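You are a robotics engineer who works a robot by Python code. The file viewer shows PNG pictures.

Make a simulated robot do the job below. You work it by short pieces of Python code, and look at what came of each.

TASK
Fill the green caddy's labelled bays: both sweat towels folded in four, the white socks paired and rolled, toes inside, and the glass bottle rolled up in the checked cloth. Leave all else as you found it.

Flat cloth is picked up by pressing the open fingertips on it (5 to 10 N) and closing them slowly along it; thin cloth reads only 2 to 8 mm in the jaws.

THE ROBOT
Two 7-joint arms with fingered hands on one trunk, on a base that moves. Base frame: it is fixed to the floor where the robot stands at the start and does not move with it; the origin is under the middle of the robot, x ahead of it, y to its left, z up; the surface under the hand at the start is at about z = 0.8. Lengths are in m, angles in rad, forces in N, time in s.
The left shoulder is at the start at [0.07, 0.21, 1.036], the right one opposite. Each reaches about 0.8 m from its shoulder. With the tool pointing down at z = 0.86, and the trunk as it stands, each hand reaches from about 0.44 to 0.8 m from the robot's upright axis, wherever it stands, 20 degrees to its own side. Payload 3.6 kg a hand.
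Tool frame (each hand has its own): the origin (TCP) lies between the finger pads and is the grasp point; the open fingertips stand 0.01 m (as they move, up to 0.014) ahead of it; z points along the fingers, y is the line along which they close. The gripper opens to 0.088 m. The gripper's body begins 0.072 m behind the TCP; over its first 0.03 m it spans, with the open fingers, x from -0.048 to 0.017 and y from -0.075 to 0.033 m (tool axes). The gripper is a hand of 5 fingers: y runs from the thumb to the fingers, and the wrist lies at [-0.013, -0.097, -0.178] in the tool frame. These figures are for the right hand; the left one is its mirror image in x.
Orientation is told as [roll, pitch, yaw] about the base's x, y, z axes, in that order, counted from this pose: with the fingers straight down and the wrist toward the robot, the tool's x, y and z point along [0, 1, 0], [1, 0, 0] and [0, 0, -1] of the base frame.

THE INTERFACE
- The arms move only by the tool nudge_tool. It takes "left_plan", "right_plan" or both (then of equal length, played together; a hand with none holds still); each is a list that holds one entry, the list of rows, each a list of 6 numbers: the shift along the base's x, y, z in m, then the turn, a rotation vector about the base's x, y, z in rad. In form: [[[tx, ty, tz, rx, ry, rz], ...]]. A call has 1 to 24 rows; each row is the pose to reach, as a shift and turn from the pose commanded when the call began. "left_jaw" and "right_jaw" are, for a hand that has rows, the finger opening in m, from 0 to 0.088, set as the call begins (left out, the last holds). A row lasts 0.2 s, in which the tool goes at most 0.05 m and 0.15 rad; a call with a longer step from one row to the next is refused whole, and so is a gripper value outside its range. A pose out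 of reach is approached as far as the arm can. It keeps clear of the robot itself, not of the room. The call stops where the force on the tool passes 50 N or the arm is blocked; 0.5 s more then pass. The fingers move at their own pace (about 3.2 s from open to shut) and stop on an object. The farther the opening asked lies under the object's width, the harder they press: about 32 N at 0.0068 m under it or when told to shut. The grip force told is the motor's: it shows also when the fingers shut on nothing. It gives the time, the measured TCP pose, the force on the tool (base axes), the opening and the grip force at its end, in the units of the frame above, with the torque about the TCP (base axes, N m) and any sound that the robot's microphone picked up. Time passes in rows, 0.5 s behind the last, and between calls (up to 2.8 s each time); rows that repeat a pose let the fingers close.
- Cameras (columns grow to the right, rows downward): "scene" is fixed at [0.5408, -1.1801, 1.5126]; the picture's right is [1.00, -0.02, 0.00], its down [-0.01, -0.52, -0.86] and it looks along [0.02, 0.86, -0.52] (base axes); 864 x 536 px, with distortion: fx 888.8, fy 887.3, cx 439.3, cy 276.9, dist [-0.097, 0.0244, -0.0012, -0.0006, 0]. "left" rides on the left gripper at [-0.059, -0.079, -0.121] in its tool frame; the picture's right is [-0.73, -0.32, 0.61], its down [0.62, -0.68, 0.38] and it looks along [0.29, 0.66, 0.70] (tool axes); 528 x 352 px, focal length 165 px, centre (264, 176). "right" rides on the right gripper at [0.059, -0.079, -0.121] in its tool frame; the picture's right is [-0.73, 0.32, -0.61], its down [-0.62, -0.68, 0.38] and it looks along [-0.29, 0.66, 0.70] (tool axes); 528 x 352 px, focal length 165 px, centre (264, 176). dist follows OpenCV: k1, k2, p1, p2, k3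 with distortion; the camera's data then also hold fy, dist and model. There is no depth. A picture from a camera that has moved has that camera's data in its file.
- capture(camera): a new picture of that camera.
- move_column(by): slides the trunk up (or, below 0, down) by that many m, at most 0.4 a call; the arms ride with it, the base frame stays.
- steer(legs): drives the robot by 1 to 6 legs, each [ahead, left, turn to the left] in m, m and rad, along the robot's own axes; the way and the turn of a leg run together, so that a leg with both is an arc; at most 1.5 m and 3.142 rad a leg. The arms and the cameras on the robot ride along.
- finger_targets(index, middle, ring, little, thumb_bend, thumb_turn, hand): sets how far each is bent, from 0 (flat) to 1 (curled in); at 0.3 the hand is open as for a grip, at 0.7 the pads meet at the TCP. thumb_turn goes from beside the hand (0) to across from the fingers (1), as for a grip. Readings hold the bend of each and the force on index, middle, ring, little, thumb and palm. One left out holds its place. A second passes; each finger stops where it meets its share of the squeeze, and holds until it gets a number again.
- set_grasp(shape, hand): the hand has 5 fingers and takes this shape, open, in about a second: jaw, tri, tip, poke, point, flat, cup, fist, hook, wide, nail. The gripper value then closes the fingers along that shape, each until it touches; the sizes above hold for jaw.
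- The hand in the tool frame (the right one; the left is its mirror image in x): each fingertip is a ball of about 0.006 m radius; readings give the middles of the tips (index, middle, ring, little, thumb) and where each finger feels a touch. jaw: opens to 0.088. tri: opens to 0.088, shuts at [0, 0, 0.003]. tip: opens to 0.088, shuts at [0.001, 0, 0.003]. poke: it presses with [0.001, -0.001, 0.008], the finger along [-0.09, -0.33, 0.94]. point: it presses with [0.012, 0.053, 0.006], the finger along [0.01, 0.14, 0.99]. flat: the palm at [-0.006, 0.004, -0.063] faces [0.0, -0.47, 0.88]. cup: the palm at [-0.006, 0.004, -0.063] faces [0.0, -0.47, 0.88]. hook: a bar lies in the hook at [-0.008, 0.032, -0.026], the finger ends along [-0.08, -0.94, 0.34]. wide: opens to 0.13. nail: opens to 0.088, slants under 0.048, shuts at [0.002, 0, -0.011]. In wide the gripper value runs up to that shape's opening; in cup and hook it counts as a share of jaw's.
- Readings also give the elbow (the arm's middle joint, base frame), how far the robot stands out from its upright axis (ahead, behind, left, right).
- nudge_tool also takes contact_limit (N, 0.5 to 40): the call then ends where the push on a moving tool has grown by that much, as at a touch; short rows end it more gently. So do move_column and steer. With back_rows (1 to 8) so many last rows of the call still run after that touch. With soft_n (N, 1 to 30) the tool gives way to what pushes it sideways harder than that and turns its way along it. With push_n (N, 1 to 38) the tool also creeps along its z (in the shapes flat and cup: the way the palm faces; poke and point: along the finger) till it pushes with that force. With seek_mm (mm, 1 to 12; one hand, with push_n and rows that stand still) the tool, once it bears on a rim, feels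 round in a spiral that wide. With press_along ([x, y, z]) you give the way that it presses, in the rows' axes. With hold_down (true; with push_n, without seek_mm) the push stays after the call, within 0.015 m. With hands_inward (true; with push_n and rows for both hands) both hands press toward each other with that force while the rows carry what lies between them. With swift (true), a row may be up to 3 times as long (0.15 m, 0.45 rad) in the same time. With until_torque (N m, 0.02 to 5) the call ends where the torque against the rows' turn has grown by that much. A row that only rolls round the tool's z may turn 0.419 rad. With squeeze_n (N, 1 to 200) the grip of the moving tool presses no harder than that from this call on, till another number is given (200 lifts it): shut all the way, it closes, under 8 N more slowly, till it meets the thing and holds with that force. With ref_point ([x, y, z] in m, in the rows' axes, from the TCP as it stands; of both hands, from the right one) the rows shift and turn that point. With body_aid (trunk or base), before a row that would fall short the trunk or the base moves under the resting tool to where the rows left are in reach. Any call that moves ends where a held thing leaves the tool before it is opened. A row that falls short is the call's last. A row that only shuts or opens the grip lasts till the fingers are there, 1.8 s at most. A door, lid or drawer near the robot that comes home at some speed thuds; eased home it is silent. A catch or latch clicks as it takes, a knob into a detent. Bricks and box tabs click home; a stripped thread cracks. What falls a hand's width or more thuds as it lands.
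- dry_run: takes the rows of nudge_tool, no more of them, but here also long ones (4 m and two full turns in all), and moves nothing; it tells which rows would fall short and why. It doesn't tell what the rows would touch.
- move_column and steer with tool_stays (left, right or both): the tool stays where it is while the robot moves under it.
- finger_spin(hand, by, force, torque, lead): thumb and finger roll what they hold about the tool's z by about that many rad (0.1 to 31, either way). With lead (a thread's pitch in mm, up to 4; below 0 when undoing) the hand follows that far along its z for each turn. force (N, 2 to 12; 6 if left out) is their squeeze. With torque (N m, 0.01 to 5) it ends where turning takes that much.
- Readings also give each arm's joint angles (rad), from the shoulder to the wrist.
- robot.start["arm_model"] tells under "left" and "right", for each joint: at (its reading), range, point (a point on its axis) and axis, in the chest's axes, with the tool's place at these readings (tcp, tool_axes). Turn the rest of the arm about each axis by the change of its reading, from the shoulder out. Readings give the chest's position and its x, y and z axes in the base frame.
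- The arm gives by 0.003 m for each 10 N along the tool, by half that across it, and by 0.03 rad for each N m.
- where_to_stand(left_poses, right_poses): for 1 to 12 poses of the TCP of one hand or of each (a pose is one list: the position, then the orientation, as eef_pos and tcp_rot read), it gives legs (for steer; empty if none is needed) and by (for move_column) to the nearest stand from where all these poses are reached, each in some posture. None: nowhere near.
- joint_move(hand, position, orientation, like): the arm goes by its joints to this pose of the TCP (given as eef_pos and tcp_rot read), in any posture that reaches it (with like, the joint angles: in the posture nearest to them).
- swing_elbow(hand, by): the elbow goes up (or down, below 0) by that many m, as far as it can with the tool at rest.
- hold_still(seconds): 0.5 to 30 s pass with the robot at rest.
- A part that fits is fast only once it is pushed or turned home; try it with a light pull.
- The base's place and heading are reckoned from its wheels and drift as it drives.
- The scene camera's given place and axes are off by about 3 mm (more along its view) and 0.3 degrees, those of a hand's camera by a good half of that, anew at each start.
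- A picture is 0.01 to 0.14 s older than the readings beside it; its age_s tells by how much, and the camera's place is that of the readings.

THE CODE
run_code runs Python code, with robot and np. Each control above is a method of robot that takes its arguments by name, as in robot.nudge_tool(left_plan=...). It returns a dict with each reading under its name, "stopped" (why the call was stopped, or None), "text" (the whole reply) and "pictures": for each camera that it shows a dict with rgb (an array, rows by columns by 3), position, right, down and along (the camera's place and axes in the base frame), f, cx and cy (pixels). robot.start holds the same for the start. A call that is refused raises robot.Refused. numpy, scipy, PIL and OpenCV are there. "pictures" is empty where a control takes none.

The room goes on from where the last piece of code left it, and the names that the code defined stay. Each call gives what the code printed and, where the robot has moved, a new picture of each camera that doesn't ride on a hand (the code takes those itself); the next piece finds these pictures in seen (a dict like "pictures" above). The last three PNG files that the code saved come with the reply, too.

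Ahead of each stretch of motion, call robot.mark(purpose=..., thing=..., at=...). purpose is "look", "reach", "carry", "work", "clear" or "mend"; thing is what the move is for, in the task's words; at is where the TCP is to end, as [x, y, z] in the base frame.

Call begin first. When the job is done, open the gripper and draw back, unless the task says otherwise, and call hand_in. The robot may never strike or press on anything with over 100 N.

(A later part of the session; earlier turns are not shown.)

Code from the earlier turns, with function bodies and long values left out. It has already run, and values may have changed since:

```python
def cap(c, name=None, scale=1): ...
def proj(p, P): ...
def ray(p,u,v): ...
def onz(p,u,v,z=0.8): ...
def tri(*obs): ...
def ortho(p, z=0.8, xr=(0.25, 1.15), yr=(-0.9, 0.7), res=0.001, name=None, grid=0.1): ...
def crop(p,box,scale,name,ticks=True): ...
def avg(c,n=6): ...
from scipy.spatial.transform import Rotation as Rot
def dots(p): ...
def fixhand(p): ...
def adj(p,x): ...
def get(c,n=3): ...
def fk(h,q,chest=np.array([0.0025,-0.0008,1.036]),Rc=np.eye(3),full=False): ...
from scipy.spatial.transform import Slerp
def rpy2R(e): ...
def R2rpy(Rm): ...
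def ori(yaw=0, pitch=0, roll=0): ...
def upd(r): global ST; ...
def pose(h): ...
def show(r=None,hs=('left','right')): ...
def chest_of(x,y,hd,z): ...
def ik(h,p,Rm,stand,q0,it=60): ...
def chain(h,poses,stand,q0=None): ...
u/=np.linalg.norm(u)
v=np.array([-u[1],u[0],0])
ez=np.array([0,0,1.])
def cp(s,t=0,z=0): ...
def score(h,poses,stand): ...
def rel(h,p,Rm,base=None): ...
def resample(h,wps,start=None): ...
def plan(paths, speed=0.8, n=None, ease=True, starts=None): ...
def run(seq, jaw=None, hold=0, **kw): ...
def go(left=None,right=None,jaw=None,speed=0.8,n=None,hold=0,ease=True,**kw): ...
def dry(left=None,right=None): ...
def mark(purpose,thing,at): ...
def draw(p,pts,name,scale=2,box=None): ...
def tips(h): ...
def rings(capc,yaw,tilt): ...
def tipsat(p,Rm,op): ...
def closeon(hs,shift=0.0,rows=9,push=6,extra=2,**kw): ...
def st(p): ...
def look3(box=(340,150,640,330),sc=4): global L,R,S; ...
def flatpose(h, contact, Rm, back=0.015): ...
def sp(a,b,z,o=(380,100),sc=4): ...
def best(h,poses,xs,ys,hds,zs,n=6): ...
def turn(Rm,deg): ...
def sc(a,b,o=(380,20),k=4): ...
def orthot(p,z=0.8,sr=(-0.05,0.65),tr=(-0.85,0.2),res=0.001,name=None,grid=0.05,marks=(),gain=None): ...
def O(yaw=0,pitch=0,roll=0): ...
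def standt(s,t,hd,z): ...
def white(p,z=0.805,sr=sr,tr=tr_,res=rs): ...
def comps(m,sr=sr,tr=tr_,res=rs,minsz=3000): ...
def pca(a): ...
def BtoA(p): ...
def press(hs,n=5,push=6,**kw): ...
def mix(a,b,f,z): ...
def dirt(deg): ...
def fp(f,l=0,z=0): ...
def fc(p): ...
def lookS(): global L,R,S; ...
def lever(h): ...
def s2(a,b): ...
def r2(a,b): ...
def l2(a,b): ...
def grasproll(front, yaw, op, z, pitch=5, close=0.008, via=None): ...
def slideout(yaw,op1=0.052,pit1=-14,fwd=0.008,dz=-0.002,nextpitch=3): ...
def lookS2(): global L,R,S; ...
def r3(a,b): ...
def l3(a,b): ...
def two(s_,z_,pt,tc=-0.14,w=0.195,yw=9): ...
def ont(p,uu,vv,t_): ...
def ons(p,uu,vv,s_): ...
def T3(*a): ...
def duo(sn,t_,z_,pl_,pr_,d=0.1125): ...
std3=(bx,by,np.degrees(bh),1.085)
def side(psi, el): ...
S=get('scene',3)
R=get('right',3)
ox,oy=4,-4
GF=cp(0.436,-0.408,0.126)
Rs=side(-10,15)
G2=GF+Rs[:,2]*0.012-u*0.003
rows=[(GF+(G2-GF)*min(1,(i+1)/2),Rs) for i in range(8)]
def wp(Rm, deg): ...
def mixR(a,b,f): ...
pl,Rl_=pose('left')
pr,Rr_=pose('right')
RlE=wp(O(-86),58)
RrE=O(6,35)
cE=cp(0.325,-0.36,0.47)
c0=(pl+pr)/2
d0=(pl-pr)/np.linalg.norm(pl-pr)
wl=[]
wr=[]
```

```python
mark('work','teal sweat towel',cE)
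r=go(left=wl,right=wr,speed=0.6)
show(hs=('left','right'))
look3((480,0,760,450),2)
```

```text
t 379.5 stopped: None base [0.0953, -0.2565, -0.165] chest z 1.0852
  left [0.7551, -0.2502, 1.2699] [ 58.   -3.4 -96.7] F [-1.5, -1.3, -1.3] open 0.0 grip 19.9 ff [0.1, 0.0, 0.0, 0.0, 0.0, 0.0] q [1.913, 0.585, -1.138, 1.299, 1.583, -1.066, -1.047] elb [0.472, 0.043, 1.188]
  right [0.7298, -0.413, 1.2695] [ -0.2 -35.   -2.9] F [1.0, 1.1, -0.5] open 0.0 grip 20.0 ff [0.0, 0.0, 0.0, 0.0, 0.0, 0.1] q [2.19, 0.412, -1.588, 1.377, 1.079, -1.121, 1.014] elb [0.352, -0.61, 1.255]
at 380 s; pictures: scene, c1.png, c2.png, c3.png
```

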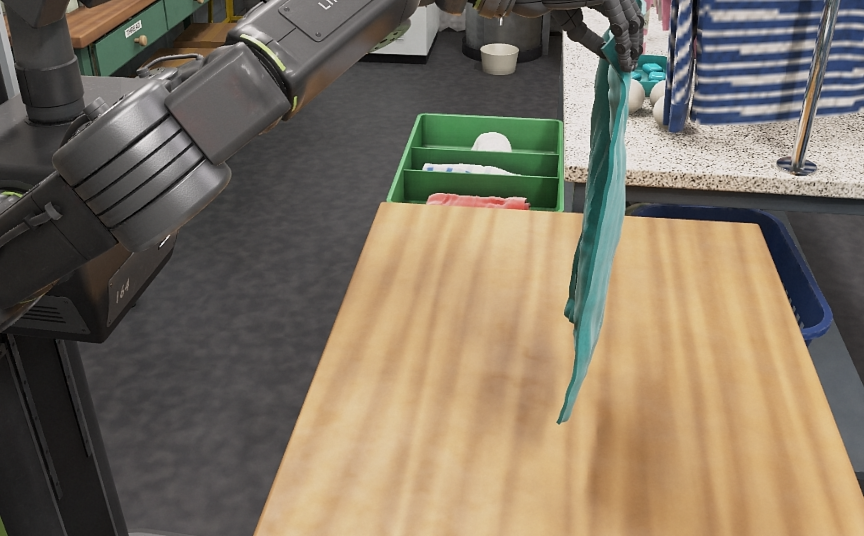

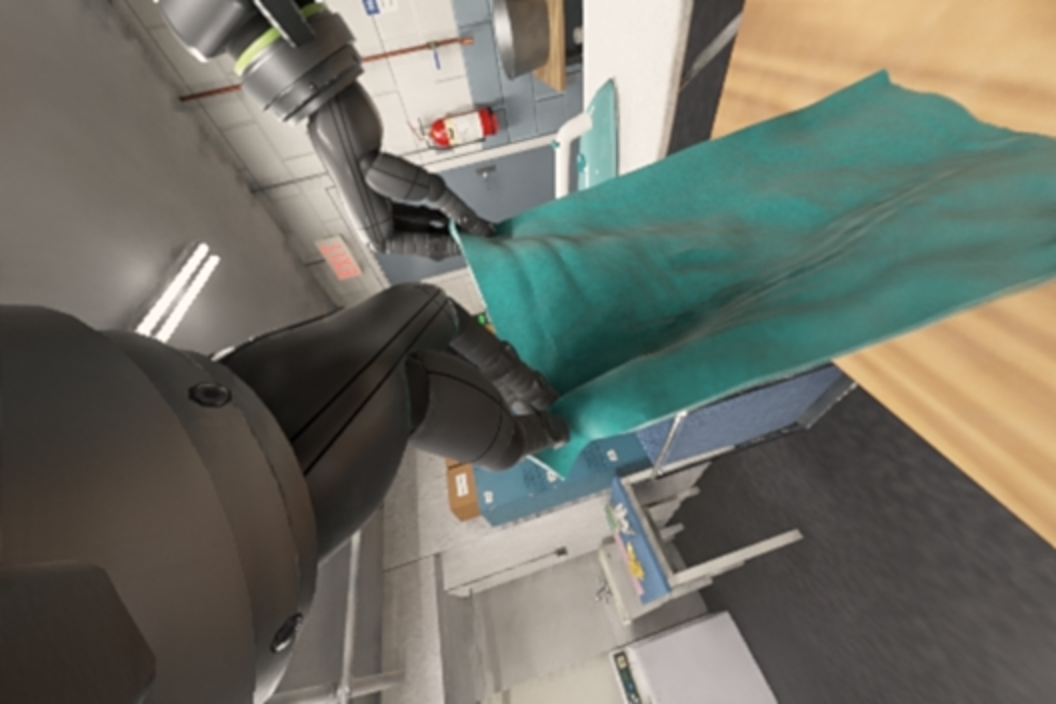

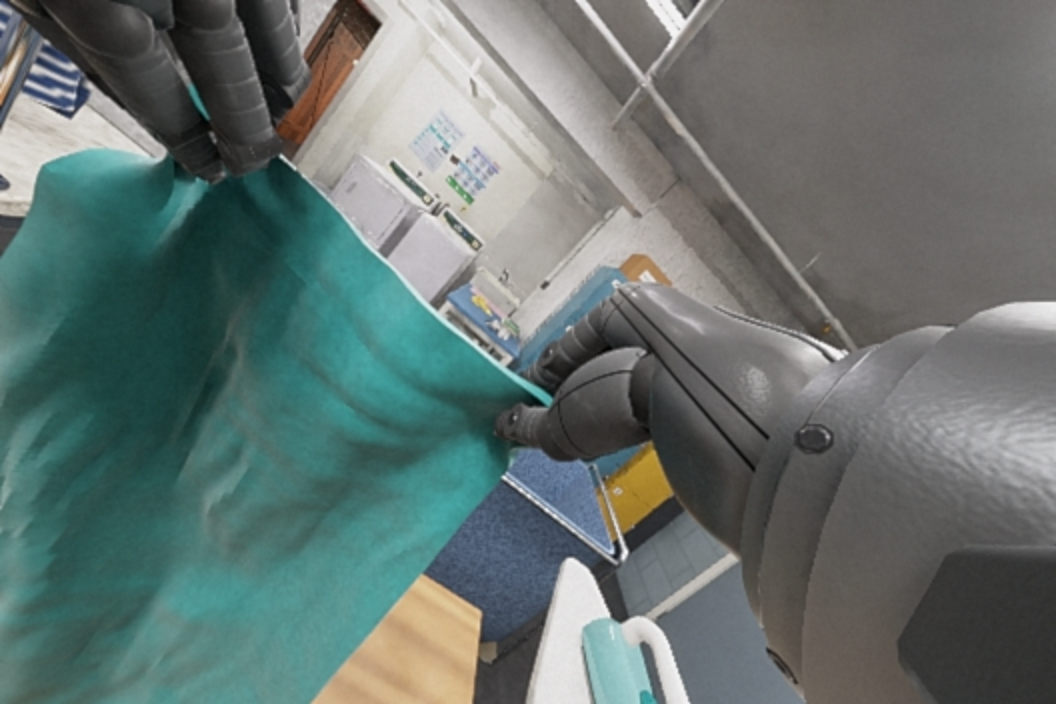

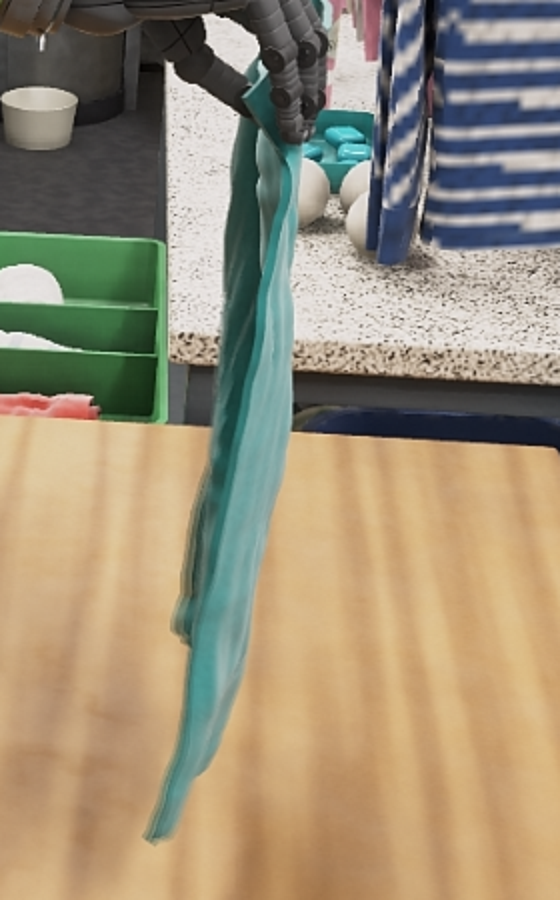

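```python
S=get('scene',1);L=get('left',1);R=get('right',1)
crop(S,(520,260,660,440),5,'o1.png')
crop(L,(330,10,528,190),5,'o2.png')
def ontS(uu,vv,t_): return ont(S,uu+ox,vv+oy,t_).round(3)
print('right edge',[ons(R,uu,vv,0.33).round(3) for uu,vv in ((254,235),(212,287),(160,350))])
print('left edge',[ons(L,uu,vv,0.305).round(3) for uu,vv in ((300,219),(345,205),(420,181),(520,143))])
print('top edge',[ons(R,uu,vv,0.325).round(3) for uu,vv in ((262,188),(222,157),(190,130),(145,82))])
```

```text
right edge [array([ 0.33 , -0.462,  0.443]), array([ 0.33 , -0.473,  0.361]), array([ 0.33 , -0.489,  0.235])]
left edge [array([ 0.305, -0.25 ,  0.452]), array([ 0.305, -0.25 ,  0.416]), array([ 0.305, -0.249,  0.352]), array([ 0.305, -0.254,  0.251])]
top edge [array([ 0.325, -0.433,  0.486]), array([ 0.325, -0.389,  0.483]), array([ 0.325, -0.356,  0.483]), array([ 0.325, -0.311,  0.488])]
at 383 s; pictures: o1.png, o2.png
```

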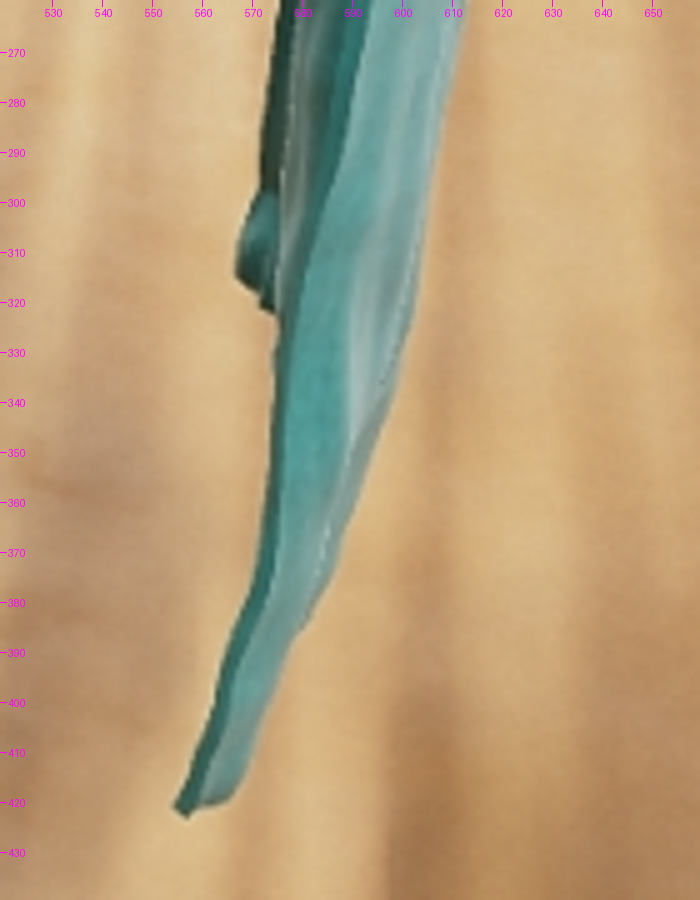

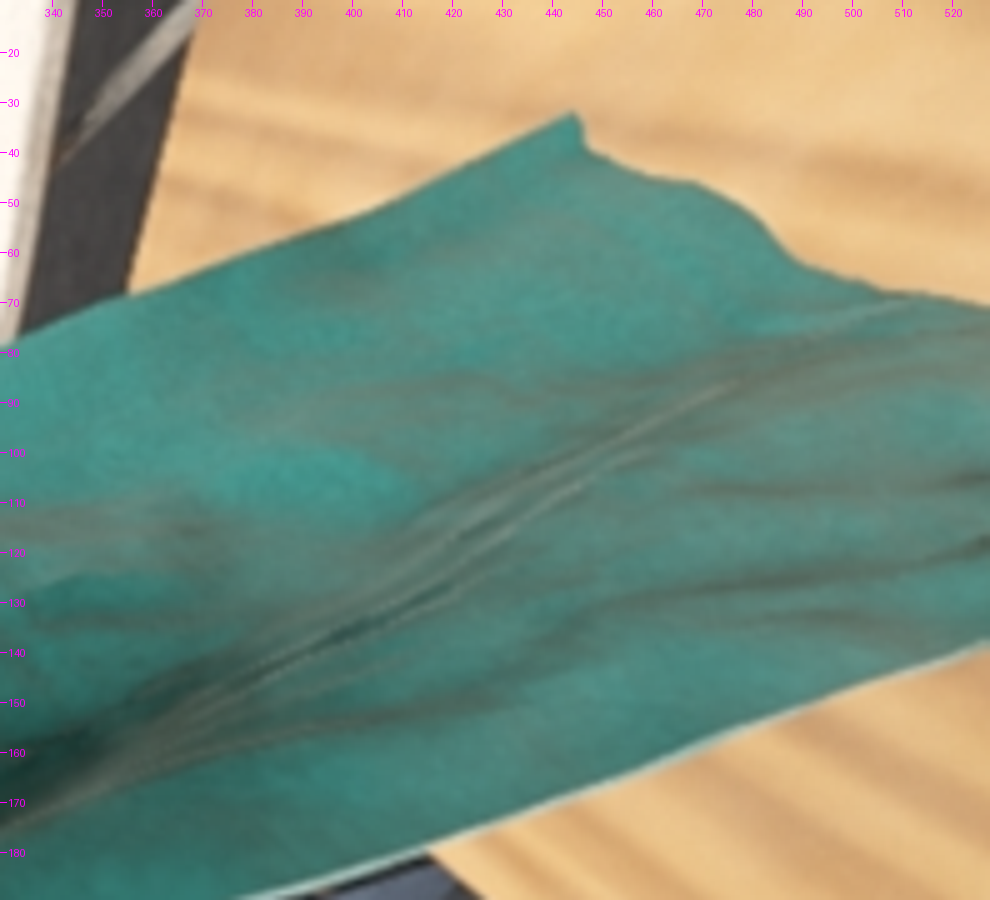

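```python
print('H',T3((S,555.5+ox,422+oy),(L,444,32)))
for t_ in (-0.24,-0.25,-0.26): print(ontS(573,322,t_))
print([ons(L,uu,vv,0.305).round(3) for uu,vv in ((447,39),(468,46),(489,62),(527,71))])
```

```text
H (array([ 0.293, -0.486,  0.078]), array([0.0013, 0.0013]))
[ 0.316 -0.24   0.045]
[ 0.315 -0.25   0.052]
[ 0.315 -0.26   0.059]
[array([ 0.305, -0.487,  0.06 ]), array([ 0.305, -0.442,  0.071]), array([ 0.305, -0.381,  0.111]), array([ 0.305, -0.341,  0.108])]
at 383 s; pictures: none, as the robot has not moved
```

```python
tc=-0.352; w=0.17
wl=[];wr=[]
for s_,z_,pl_,pr_,yr,dl in ((0.345,0.44,56,35,6,0.0),(0.322,0.405,54,32,7,0.0),(0.26,0.362,49,26,9,0.003),(0.172,0.275,38,13,12,0.008),(0.09,0.19,26,0,14,0.013)):
    wl.append((cp(s_+dl,tc+w/2,z_),wp(O(-87),pl_))); wr.append((cp(s_,tc-w/2,z_),O(yr,pr_)))
print(score('left',wl,std3),score('right',wr,std3))
dry(left=wl,right=wr)
mark('work','teal sweat towel',cp(0.09,tc,0.19))
r=go(left=wl,right=wr,speed=0.55)
show(hs=('left','right'))
look3((340,200,640,480),3.5)
orthot(S,0.805,(0.0,0.4),(-0.55,-0.15),0.0005,'c2.png',0.05)
```

```text
[0.4143 0.4525 0.4608 0.4466 0.1965] [0.3311 0.3127 0.271  0.2408 0.2064]
every row is in reach
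t 387.7 stopped: None base [0.0953, -0.2565, -0.165] chest z 1.0858
  left [0.5375, -0.205, 0.9901] [ 25.8  -1.5 -96.2] F [-1.1, -0.8, 0.3] open 0.0 grip 19.8 ff [0.1, 0.0, 0.0, 0.0, 0.0, 0.0] q [1.557, 1.134, -1.292, 2.33, 1.576, -0.993, -0.417] elb [0.396, 0.176, 1.092]
  right [0.4976, -0.3709, 0.9904] [-0.2  0.3  4.9] F [0.8, -0.2, 0.2] open 0.0 grip 19.9 ff [0.0, 0.0, 0.1, 0.0, 0.0, 0.1] q [2.185, 0.625, -1.864, 2.318, 1.33, -1.216, 1.522] elb [0.326, -0.667, 1.232]
at 388 s; pictures: scene, c1.png, c3.png, c2.png
```

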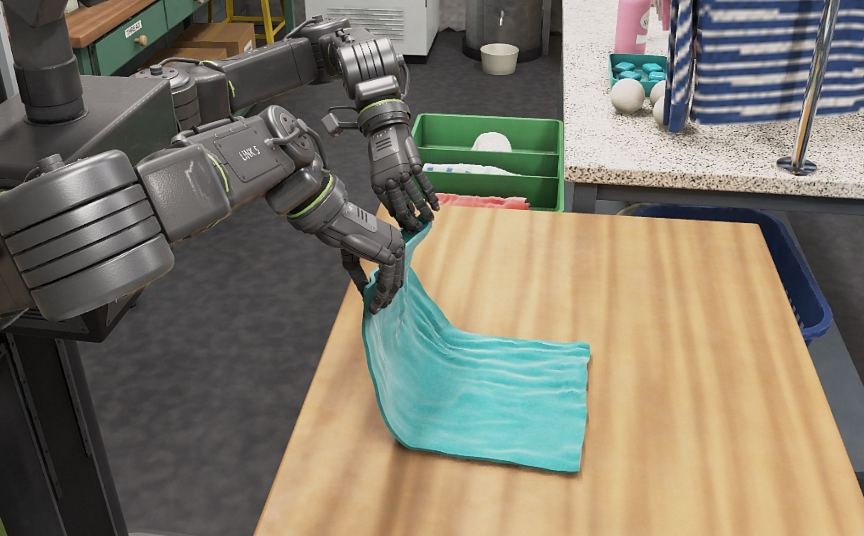

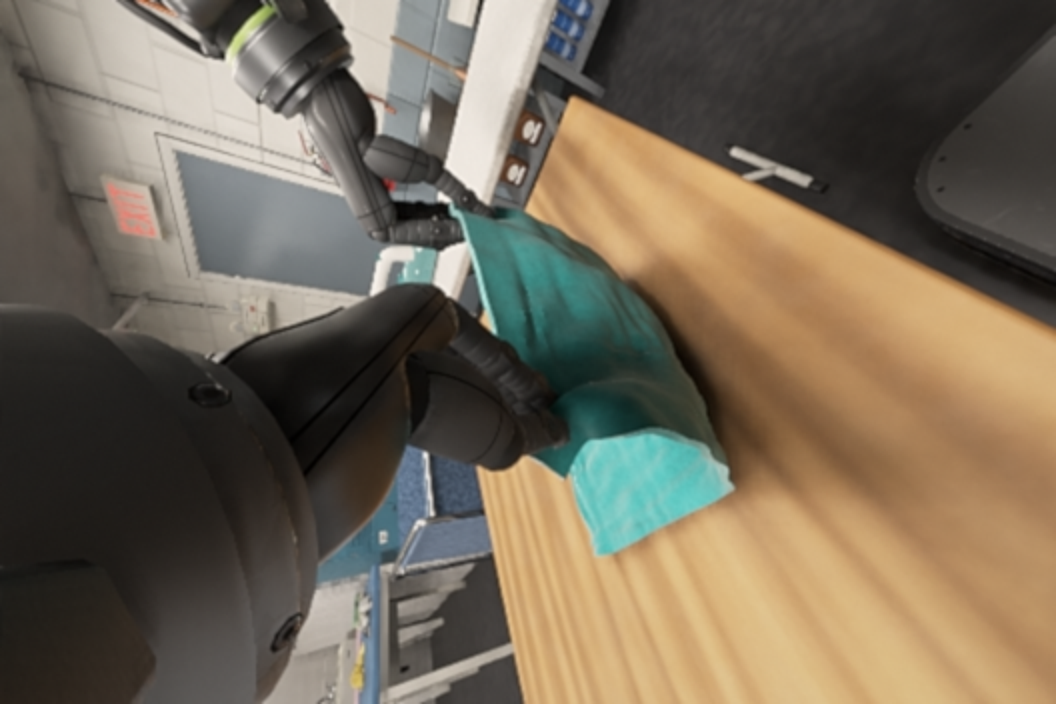

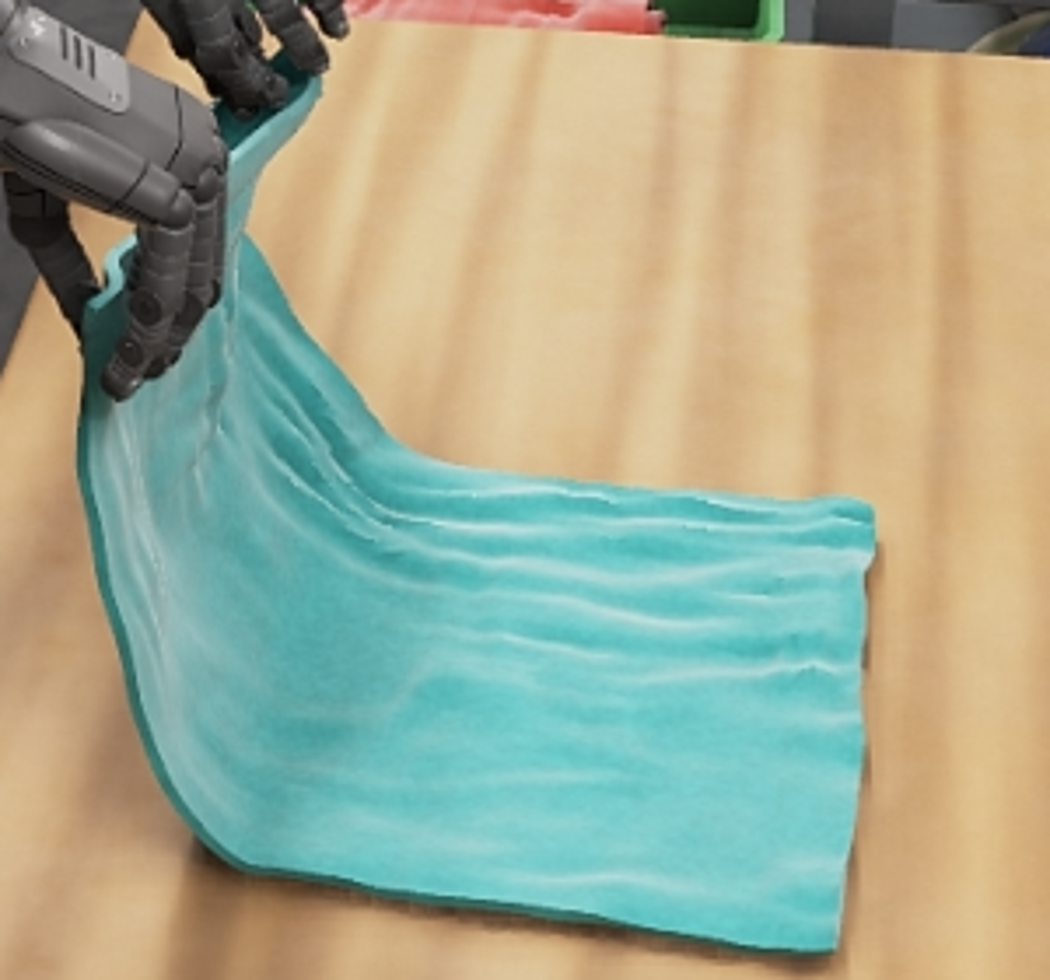

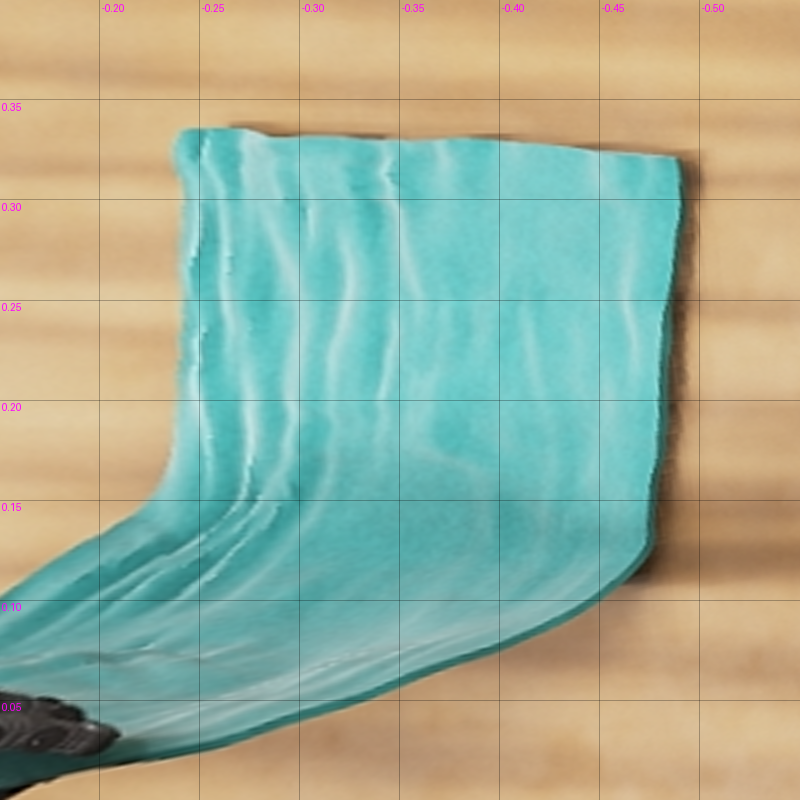

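```python
print('G',st(onz(L,298,277,0.805)).round(3))
wl=[];wr=[]
for s_,z_,pl_,pr_,yr,dl,tc,w in ((0.158,0.165,24,0,12,0.015,-0.358,0.171),(0.228,0.117,20,0,8,0.018,-0.365,0.172),(0.277,0.064,14,-5,4,0.02,-0.369,0.173),(0.294,0.031,8,-10,2,0.021,-0.37,0.174)):
    wl.append((cp(s_+dl,tc+w/2,z_-0.002),wp(O(-89),pl_))); wr.append((cp(s_,tc-w/2,z_),O(yr,pr_)))
print(score('left',wl,std3),score('right',wr,std3))
dry(left=wl,right=wr)
```

```text
G [ 0.339 -0.245  0.005]
[0.4842 0.4608 0.3737 0.2722] [0.258  0.2803 0.302  0.304 ]
every row is in reach
at 388 s; pictures: scene
```

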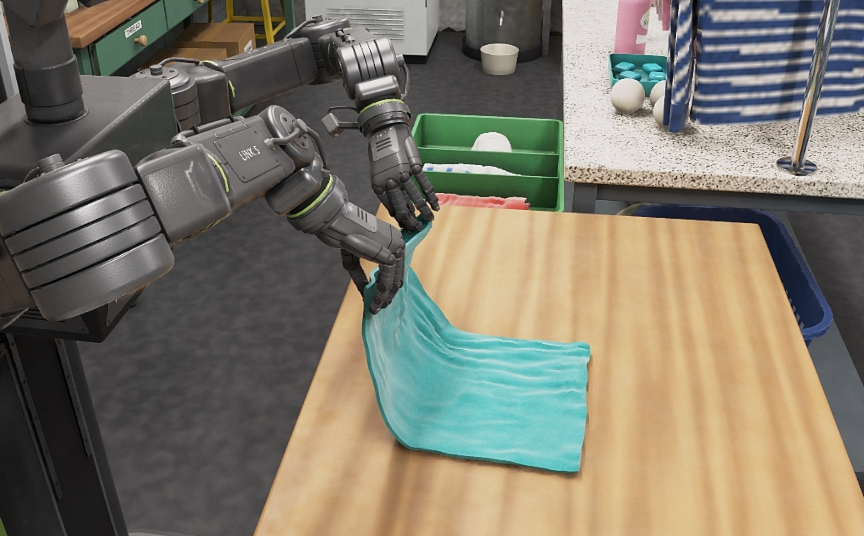

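```python
wl=[];wr=[]
for s_,z_,pl_,pr_,yr,dl,tc,w in ((0.158,0.165,24,0,12,0.015,-0.36,0.17),(0.228,0.117,20,0,8,0.018,-0.369,0.171),(0.277,0.064,14,-5,4,0.02,-0.374,0.171),(0.294,0.031,8,-10,2,0.021,-0.375,0.171)):
    wl.append((cp(s_+dl,tc+w/2,z_-0.002),wp(O(-89),pl_))); wr.append((cp(s_,tc-w/2,z_),O(yr,pr_)))
mark('work','teal sweat towel',cp(0.3,-0.375,0.03))
r=go(left=wl,right=wr,speed=0.5)
show(hs=('left','right'))
look3((360,260,660,500),3.5)
```

```text
t 391.0 stopped: None base [0.0953, -0.2565, -0.165] chest z 1.0849
  left [0.7443, -0.2603, 0.829] [  8.   -0.1 -98.1] F [-0.5, -0.2, 0.0] open 0.0 grip 20.1 ff [0.0, 0.1, 0.0, 0.1, 0.0, 0.1] q [1.335, 0.442, -1.354, 0.97, 1.868, -1.133, -1.218] elb [0.497, -0.003, 1.024]
  right [0.6975, -0.4259, 0.8305] [ 0.1 10.  -7.1] F [-0.8, -0.6, 0.9] open 0.0 grip 20.2 ff [0.0, 0.0, 0.0, 0.0, 0.1, 0.1] q [1.717, 0.353, -2.007, 1.363, 1.346, -0.969, 1.112] elb [0.411, -0.604, 1.116]
at 391 s; pictures: scene, c1.png, c2.png, c3.png
```

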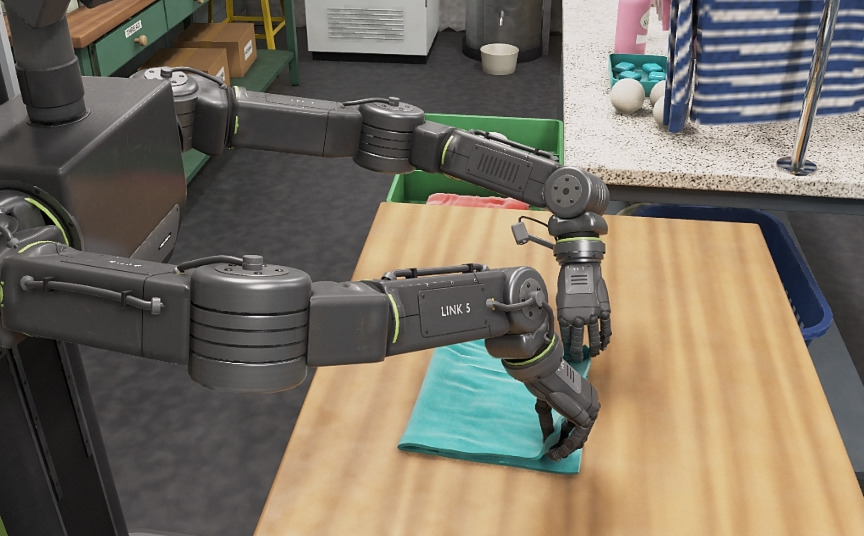

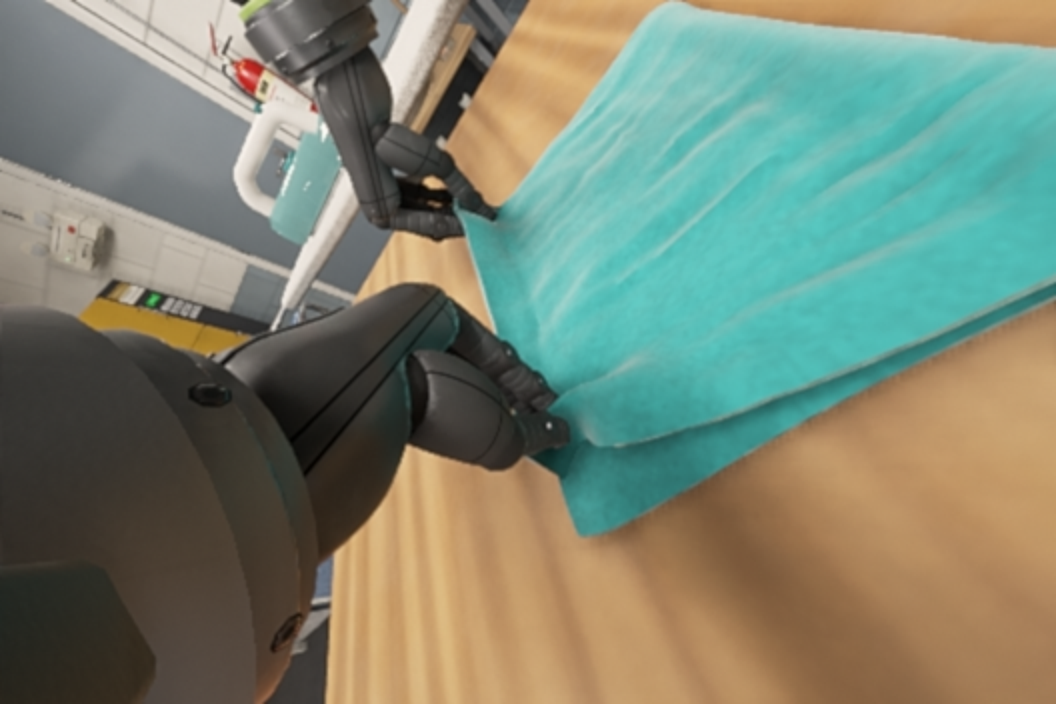

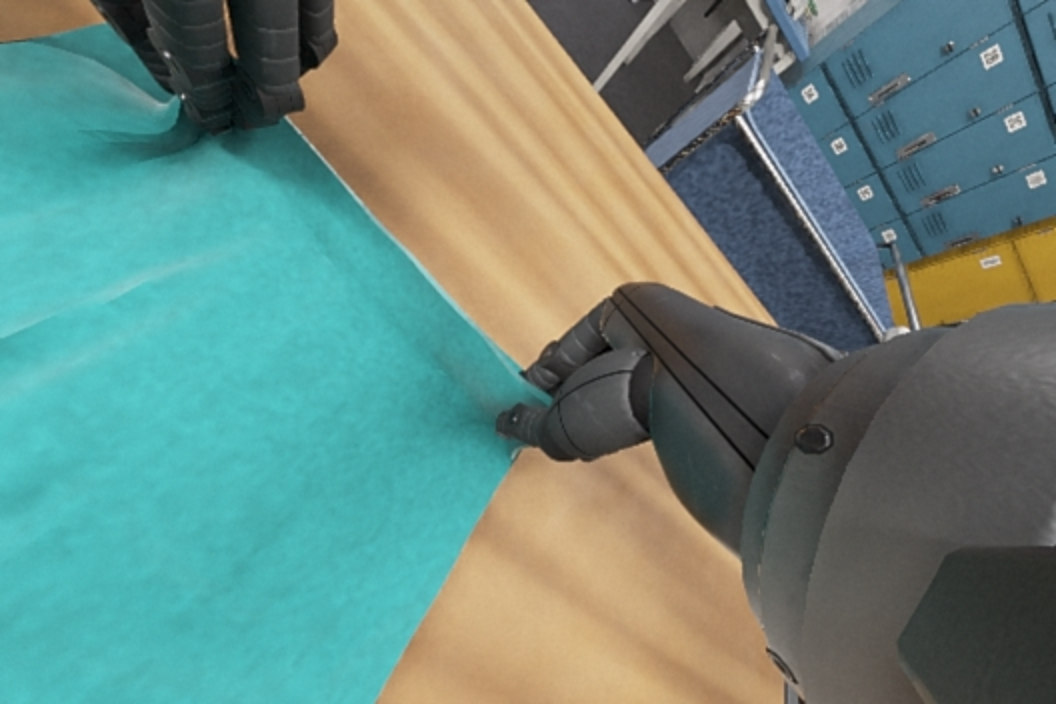

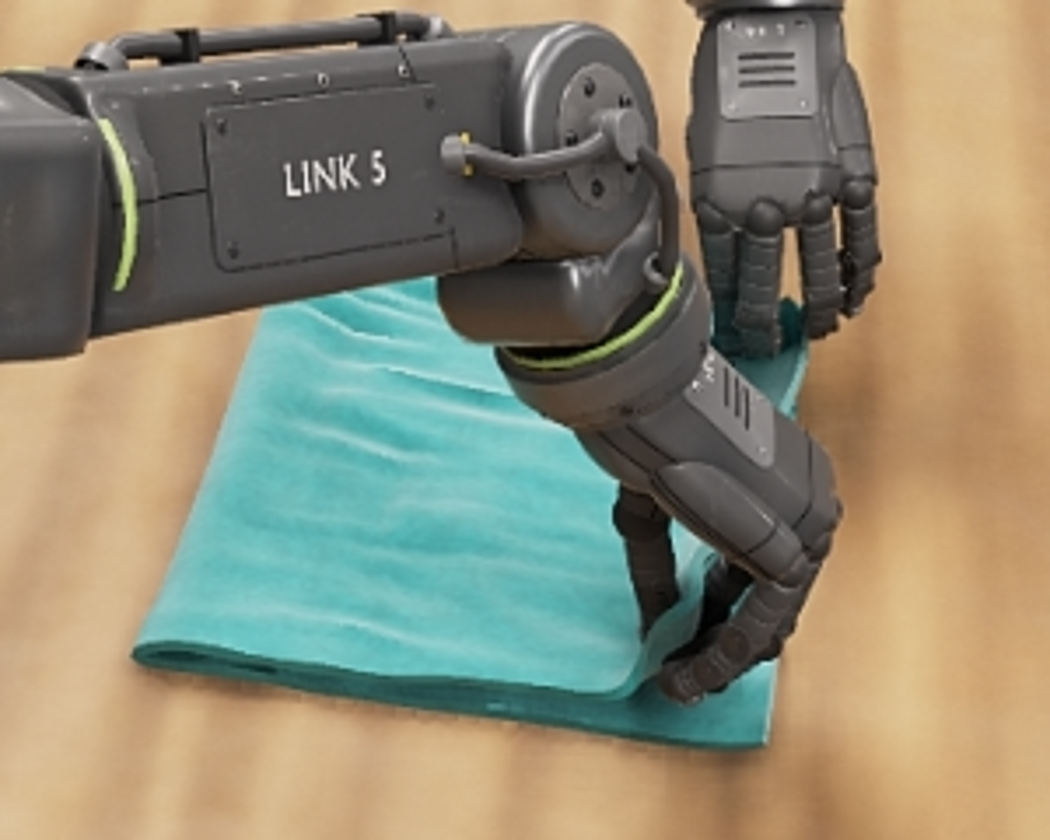

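```python
mark('clear','teal sweat towel',cp(0.31,-0.37,0.035))
pl,Rl_=pose('left'); pr,Rr_=pose('right')
fs=[min(1,(i+1)/7) for i in range(8)]
r=run({'left':[(pl+v*0.02*f+ez*0.004*f,Rl_) for f in fs],'right':[(pr+u*0.022*f+ez*0.003*f,Rr_) for f in fs]},{'left':0.05,'right':0.05})
show(hs=('left','right'))
look3((360,260,660,500),3.5)
```

```text
t 392.8 stopped: None base [0.0953, -0.2565, -0.165] chest z 1.0855
  left [0.7473, -0.2401, 0.832] [  8.1  -0.1 -98.1] F [-0.4, -1.0, -0.3] open 0.0498 grip 0.0 ff [0.0, 0.1, 0.1, 0.1, 0.0, 0.1] q [1.332, 0.482, -1.337, 0.981, 1.874, -1.155, -1.246] elb [0.494, 0.009, 1.025]
  right [0.719, -0.429, 0.8341] [ 0.  10.  -7.1] F [-0.8, -0.6, 0.2] open 0.0498 grip 0.1 ff [0.1, 0.1, 0.0, 0.0, 0.0, 0.0] q [1.702, 0.304, -2.002, 1.234, 1.407, -0.956, 1.016] elb [0.417, -0.591, 1.113]
at 393 s; pictures: scene, c1.png, c2.png, c3.png
```

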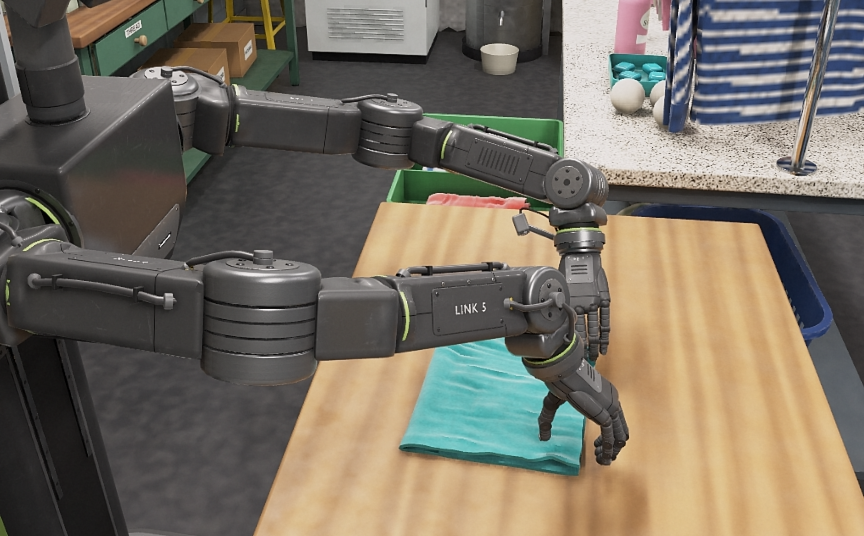

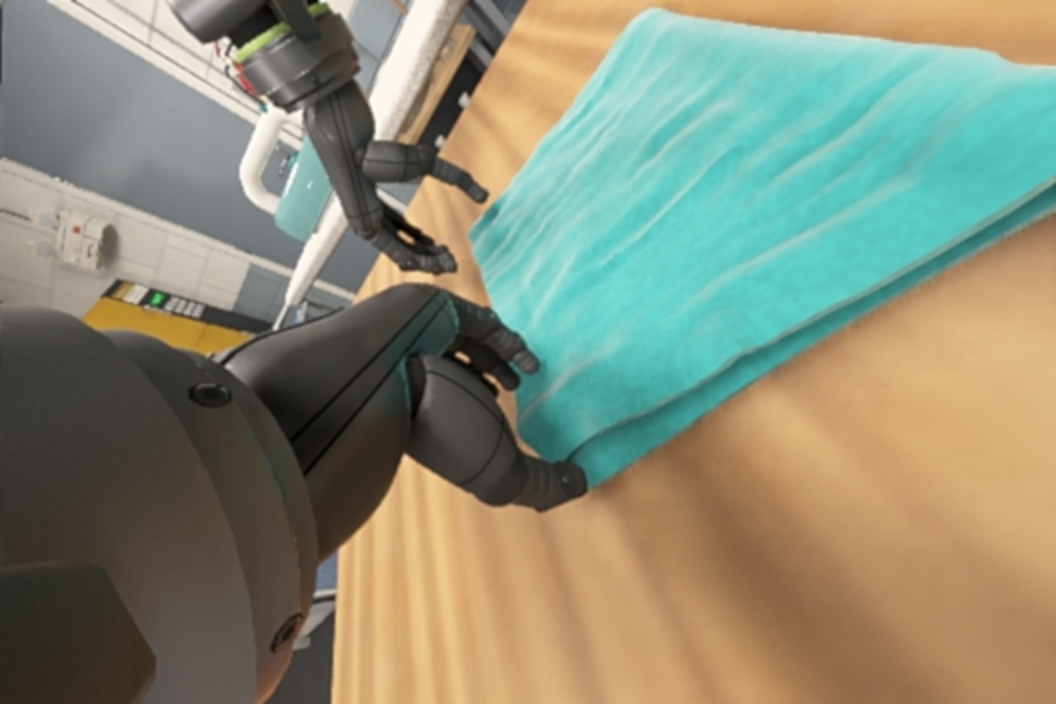

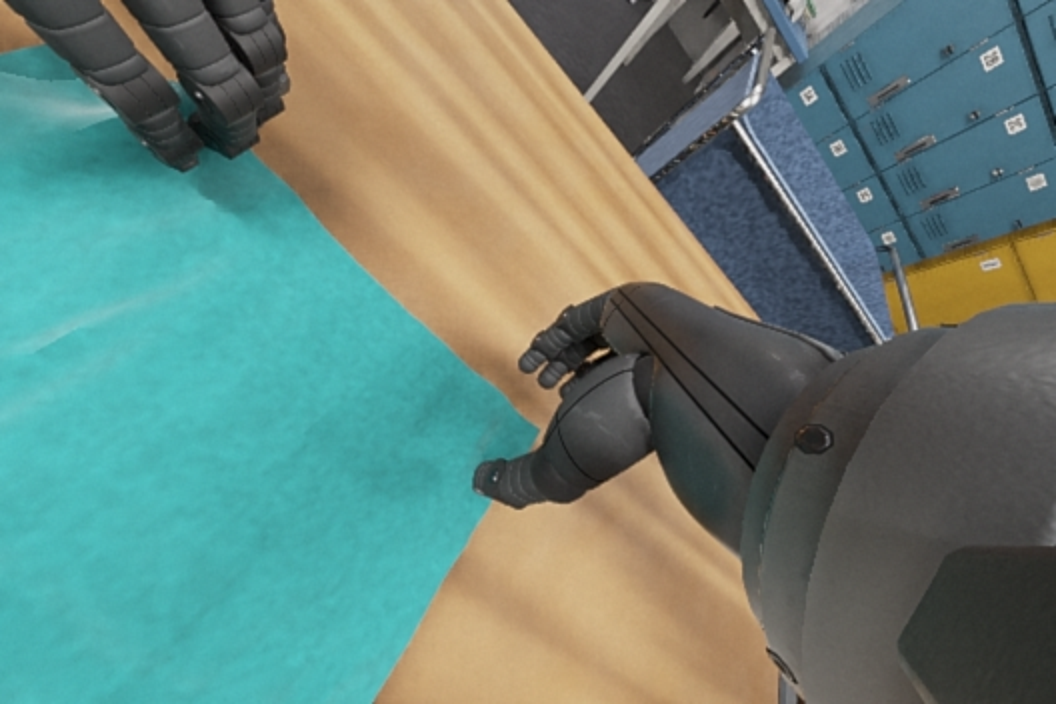

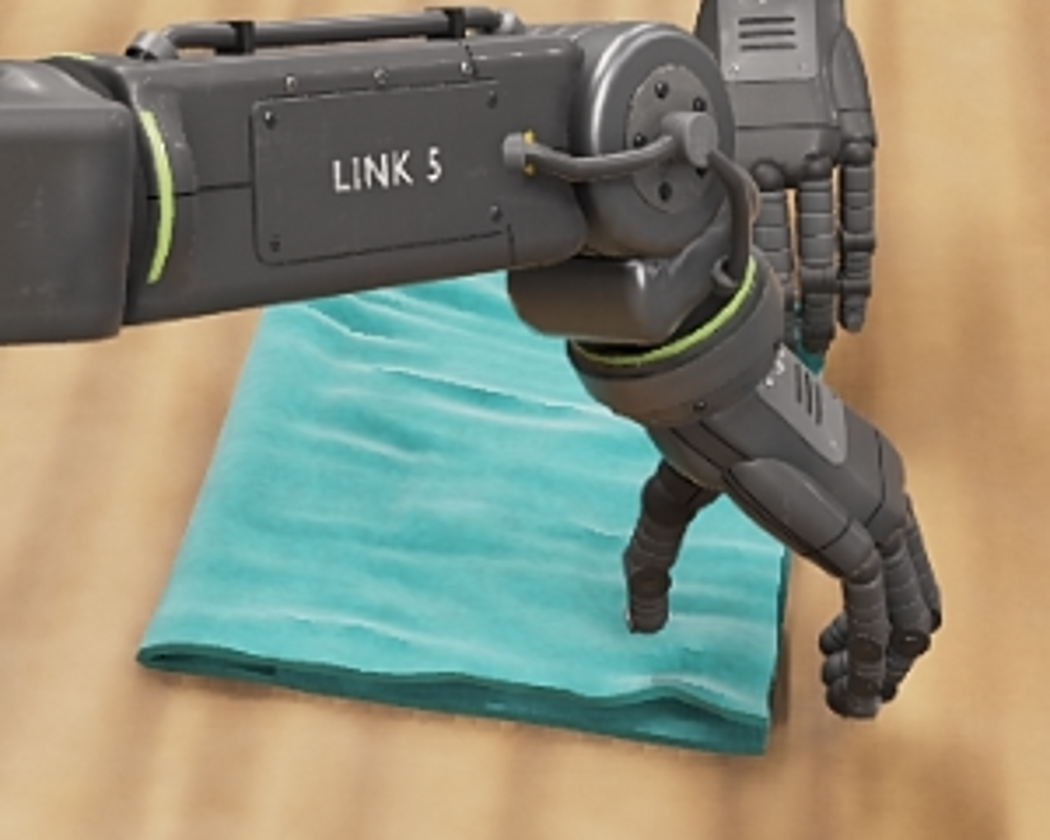

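```python
L=get('left',6);R=get('right',6);S=get('scene',6)
orthot(L,0.808,(0.07,0.38),(-0.52,-0.2),0.0004,'o1.png',0.025)
orthot(R,0.812,(0.07,0.38),(-0.52,-0.2),0.0004,'o2.png',0.025)
orthot(S,0.803,(0.07,0.38),(-0.52,-0.2),0.0004,'o3.png',0.025)
```

```text
at 393 s; pictures: o1.png, o2.png, o3.png
```

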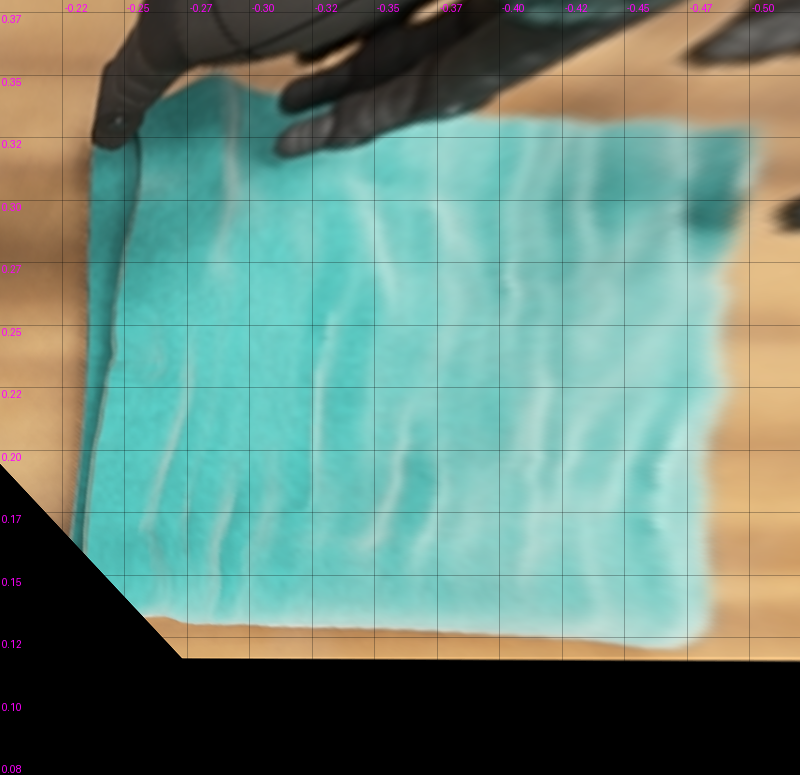

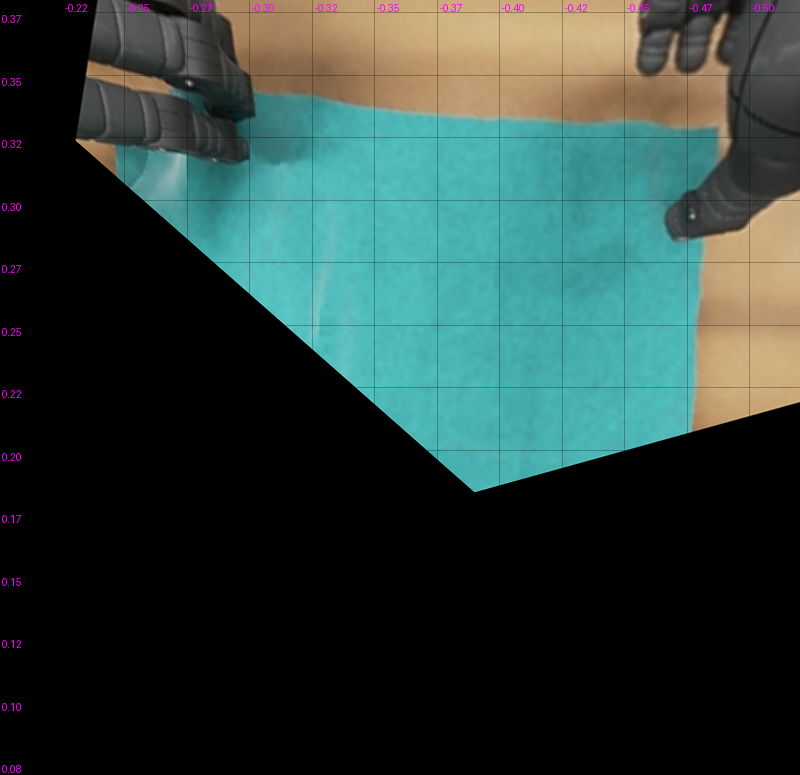

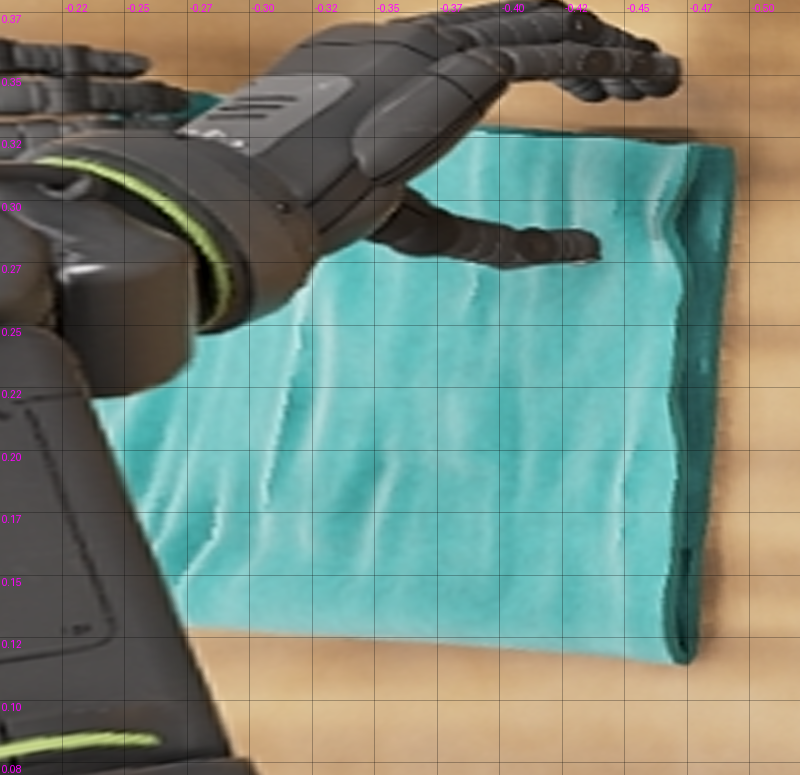

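```python
pl,Rl_=pose('left'); pr,Rr_=pose('right')
GLn=cp(0.150,-0.356,0.021); GRf=cp(0.292,-0.371,0.021)
wl=[(pl+ez*0.022-u*0.01,Rl_),(cp(0.21,-0.305,0.07),O(-93)),(GLn+ez*0.03,O(-95)),(GLn,O(-95))]
wr=[(pr+ez*0.022,mixR(Rr_,O(45),0.15)),(cp(0.30,-0.43,0.075),O(48)),(GRf+ez*0.03,O(85)),(GRf,O(85))]
print(score('left',wl,std3),score('right',wr,std3))
o=dry(left=wl,right=wr)
mark('reach','teal sweat towel',(GLn+GRf)/2)
r=go(left=wl,right=wr,speed=0.8)
show(hs=('left','right'))
pl,Rl_=pose('left'); pr,Rr_=pose('right')
r=run({'left':[(pl-ez*z,Rl_) for z in (0.002,0.004,0.004,0.004,0.004)],'right':[(pr-ez*z,Rr_) for z in (0.002,0.004,0.004,0.004,0.004)]},push_n=7)
show(hs=('left','right')); print(lever('left'),lever('right'))
look3((360,260,660,500),3.5)
```

```text
[0.2633 0.2791 0.3876 0.4139] [0.3321 0.4805 0.2622 0.2847]
every row is in reach
t 397.1 stopped: None base [0.0953, -0.2565, -0.165] chest z 1.0852
  left [0.5716, -0.2999, 0.8221] [   0.     0.4 -103.9] F [-0.3, -0.2, -0.5] open 0.0498 grip 0.0 ff [0.0, 0.0, 0.0, 0.1, 0.0, 0.0] q [1.312, 0.637, -1.485, 1.707, 1.752, -1.012, -0.71] elb [0.478, 0.054, 1.02]
  right [0.7087, -0.3371, 0.8202] [ 0.2  0.1 76.2] F [0.0, -0.1, 1.0] open 0.0498 grip 0.0 ff [0.1, 0.0, 0.0, 0.0, 0.0, 0.0] q [1.417, 0.171, -1.569, 0.834, 2.009, -1.044, -1.0] elb [0.428, -0.549, 1.038]
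t 398.7 stopped: None base [0.0953, -0.2565, -0.165] chest z 1.0853
  left [0.5714, -0.2999, 0.8154] [   0.2    0.1 -103.9] F [0.2, 0.3, 6.8] open 0.0511 grip 0.1 ff [0.0, 0.0, 0.0, 0.1, 0.0, 0.0] q [1.297, 0.635, -1.487, 1.698, 1.745, -1.0, -0.724] elb [0.477, 0.054, 1.016]
  right [0.7087, -0.3371, 0.8155] [ 0.  -0.2 76.1] F [0.1, -1.0, 7.3] open 0.0509 grip 0.1 ff [0.0, 0.0, 0.0, 0.1, 0.0, 0.1] q [1.403, 0.166, -1.564, 0.82, 2.007, -1.038, -1.016] elb [0.428, -0.547, 1.034]
0.0015 0.003
at 399 s; pictures: scene, c1.png, c2.png, c3.png
```

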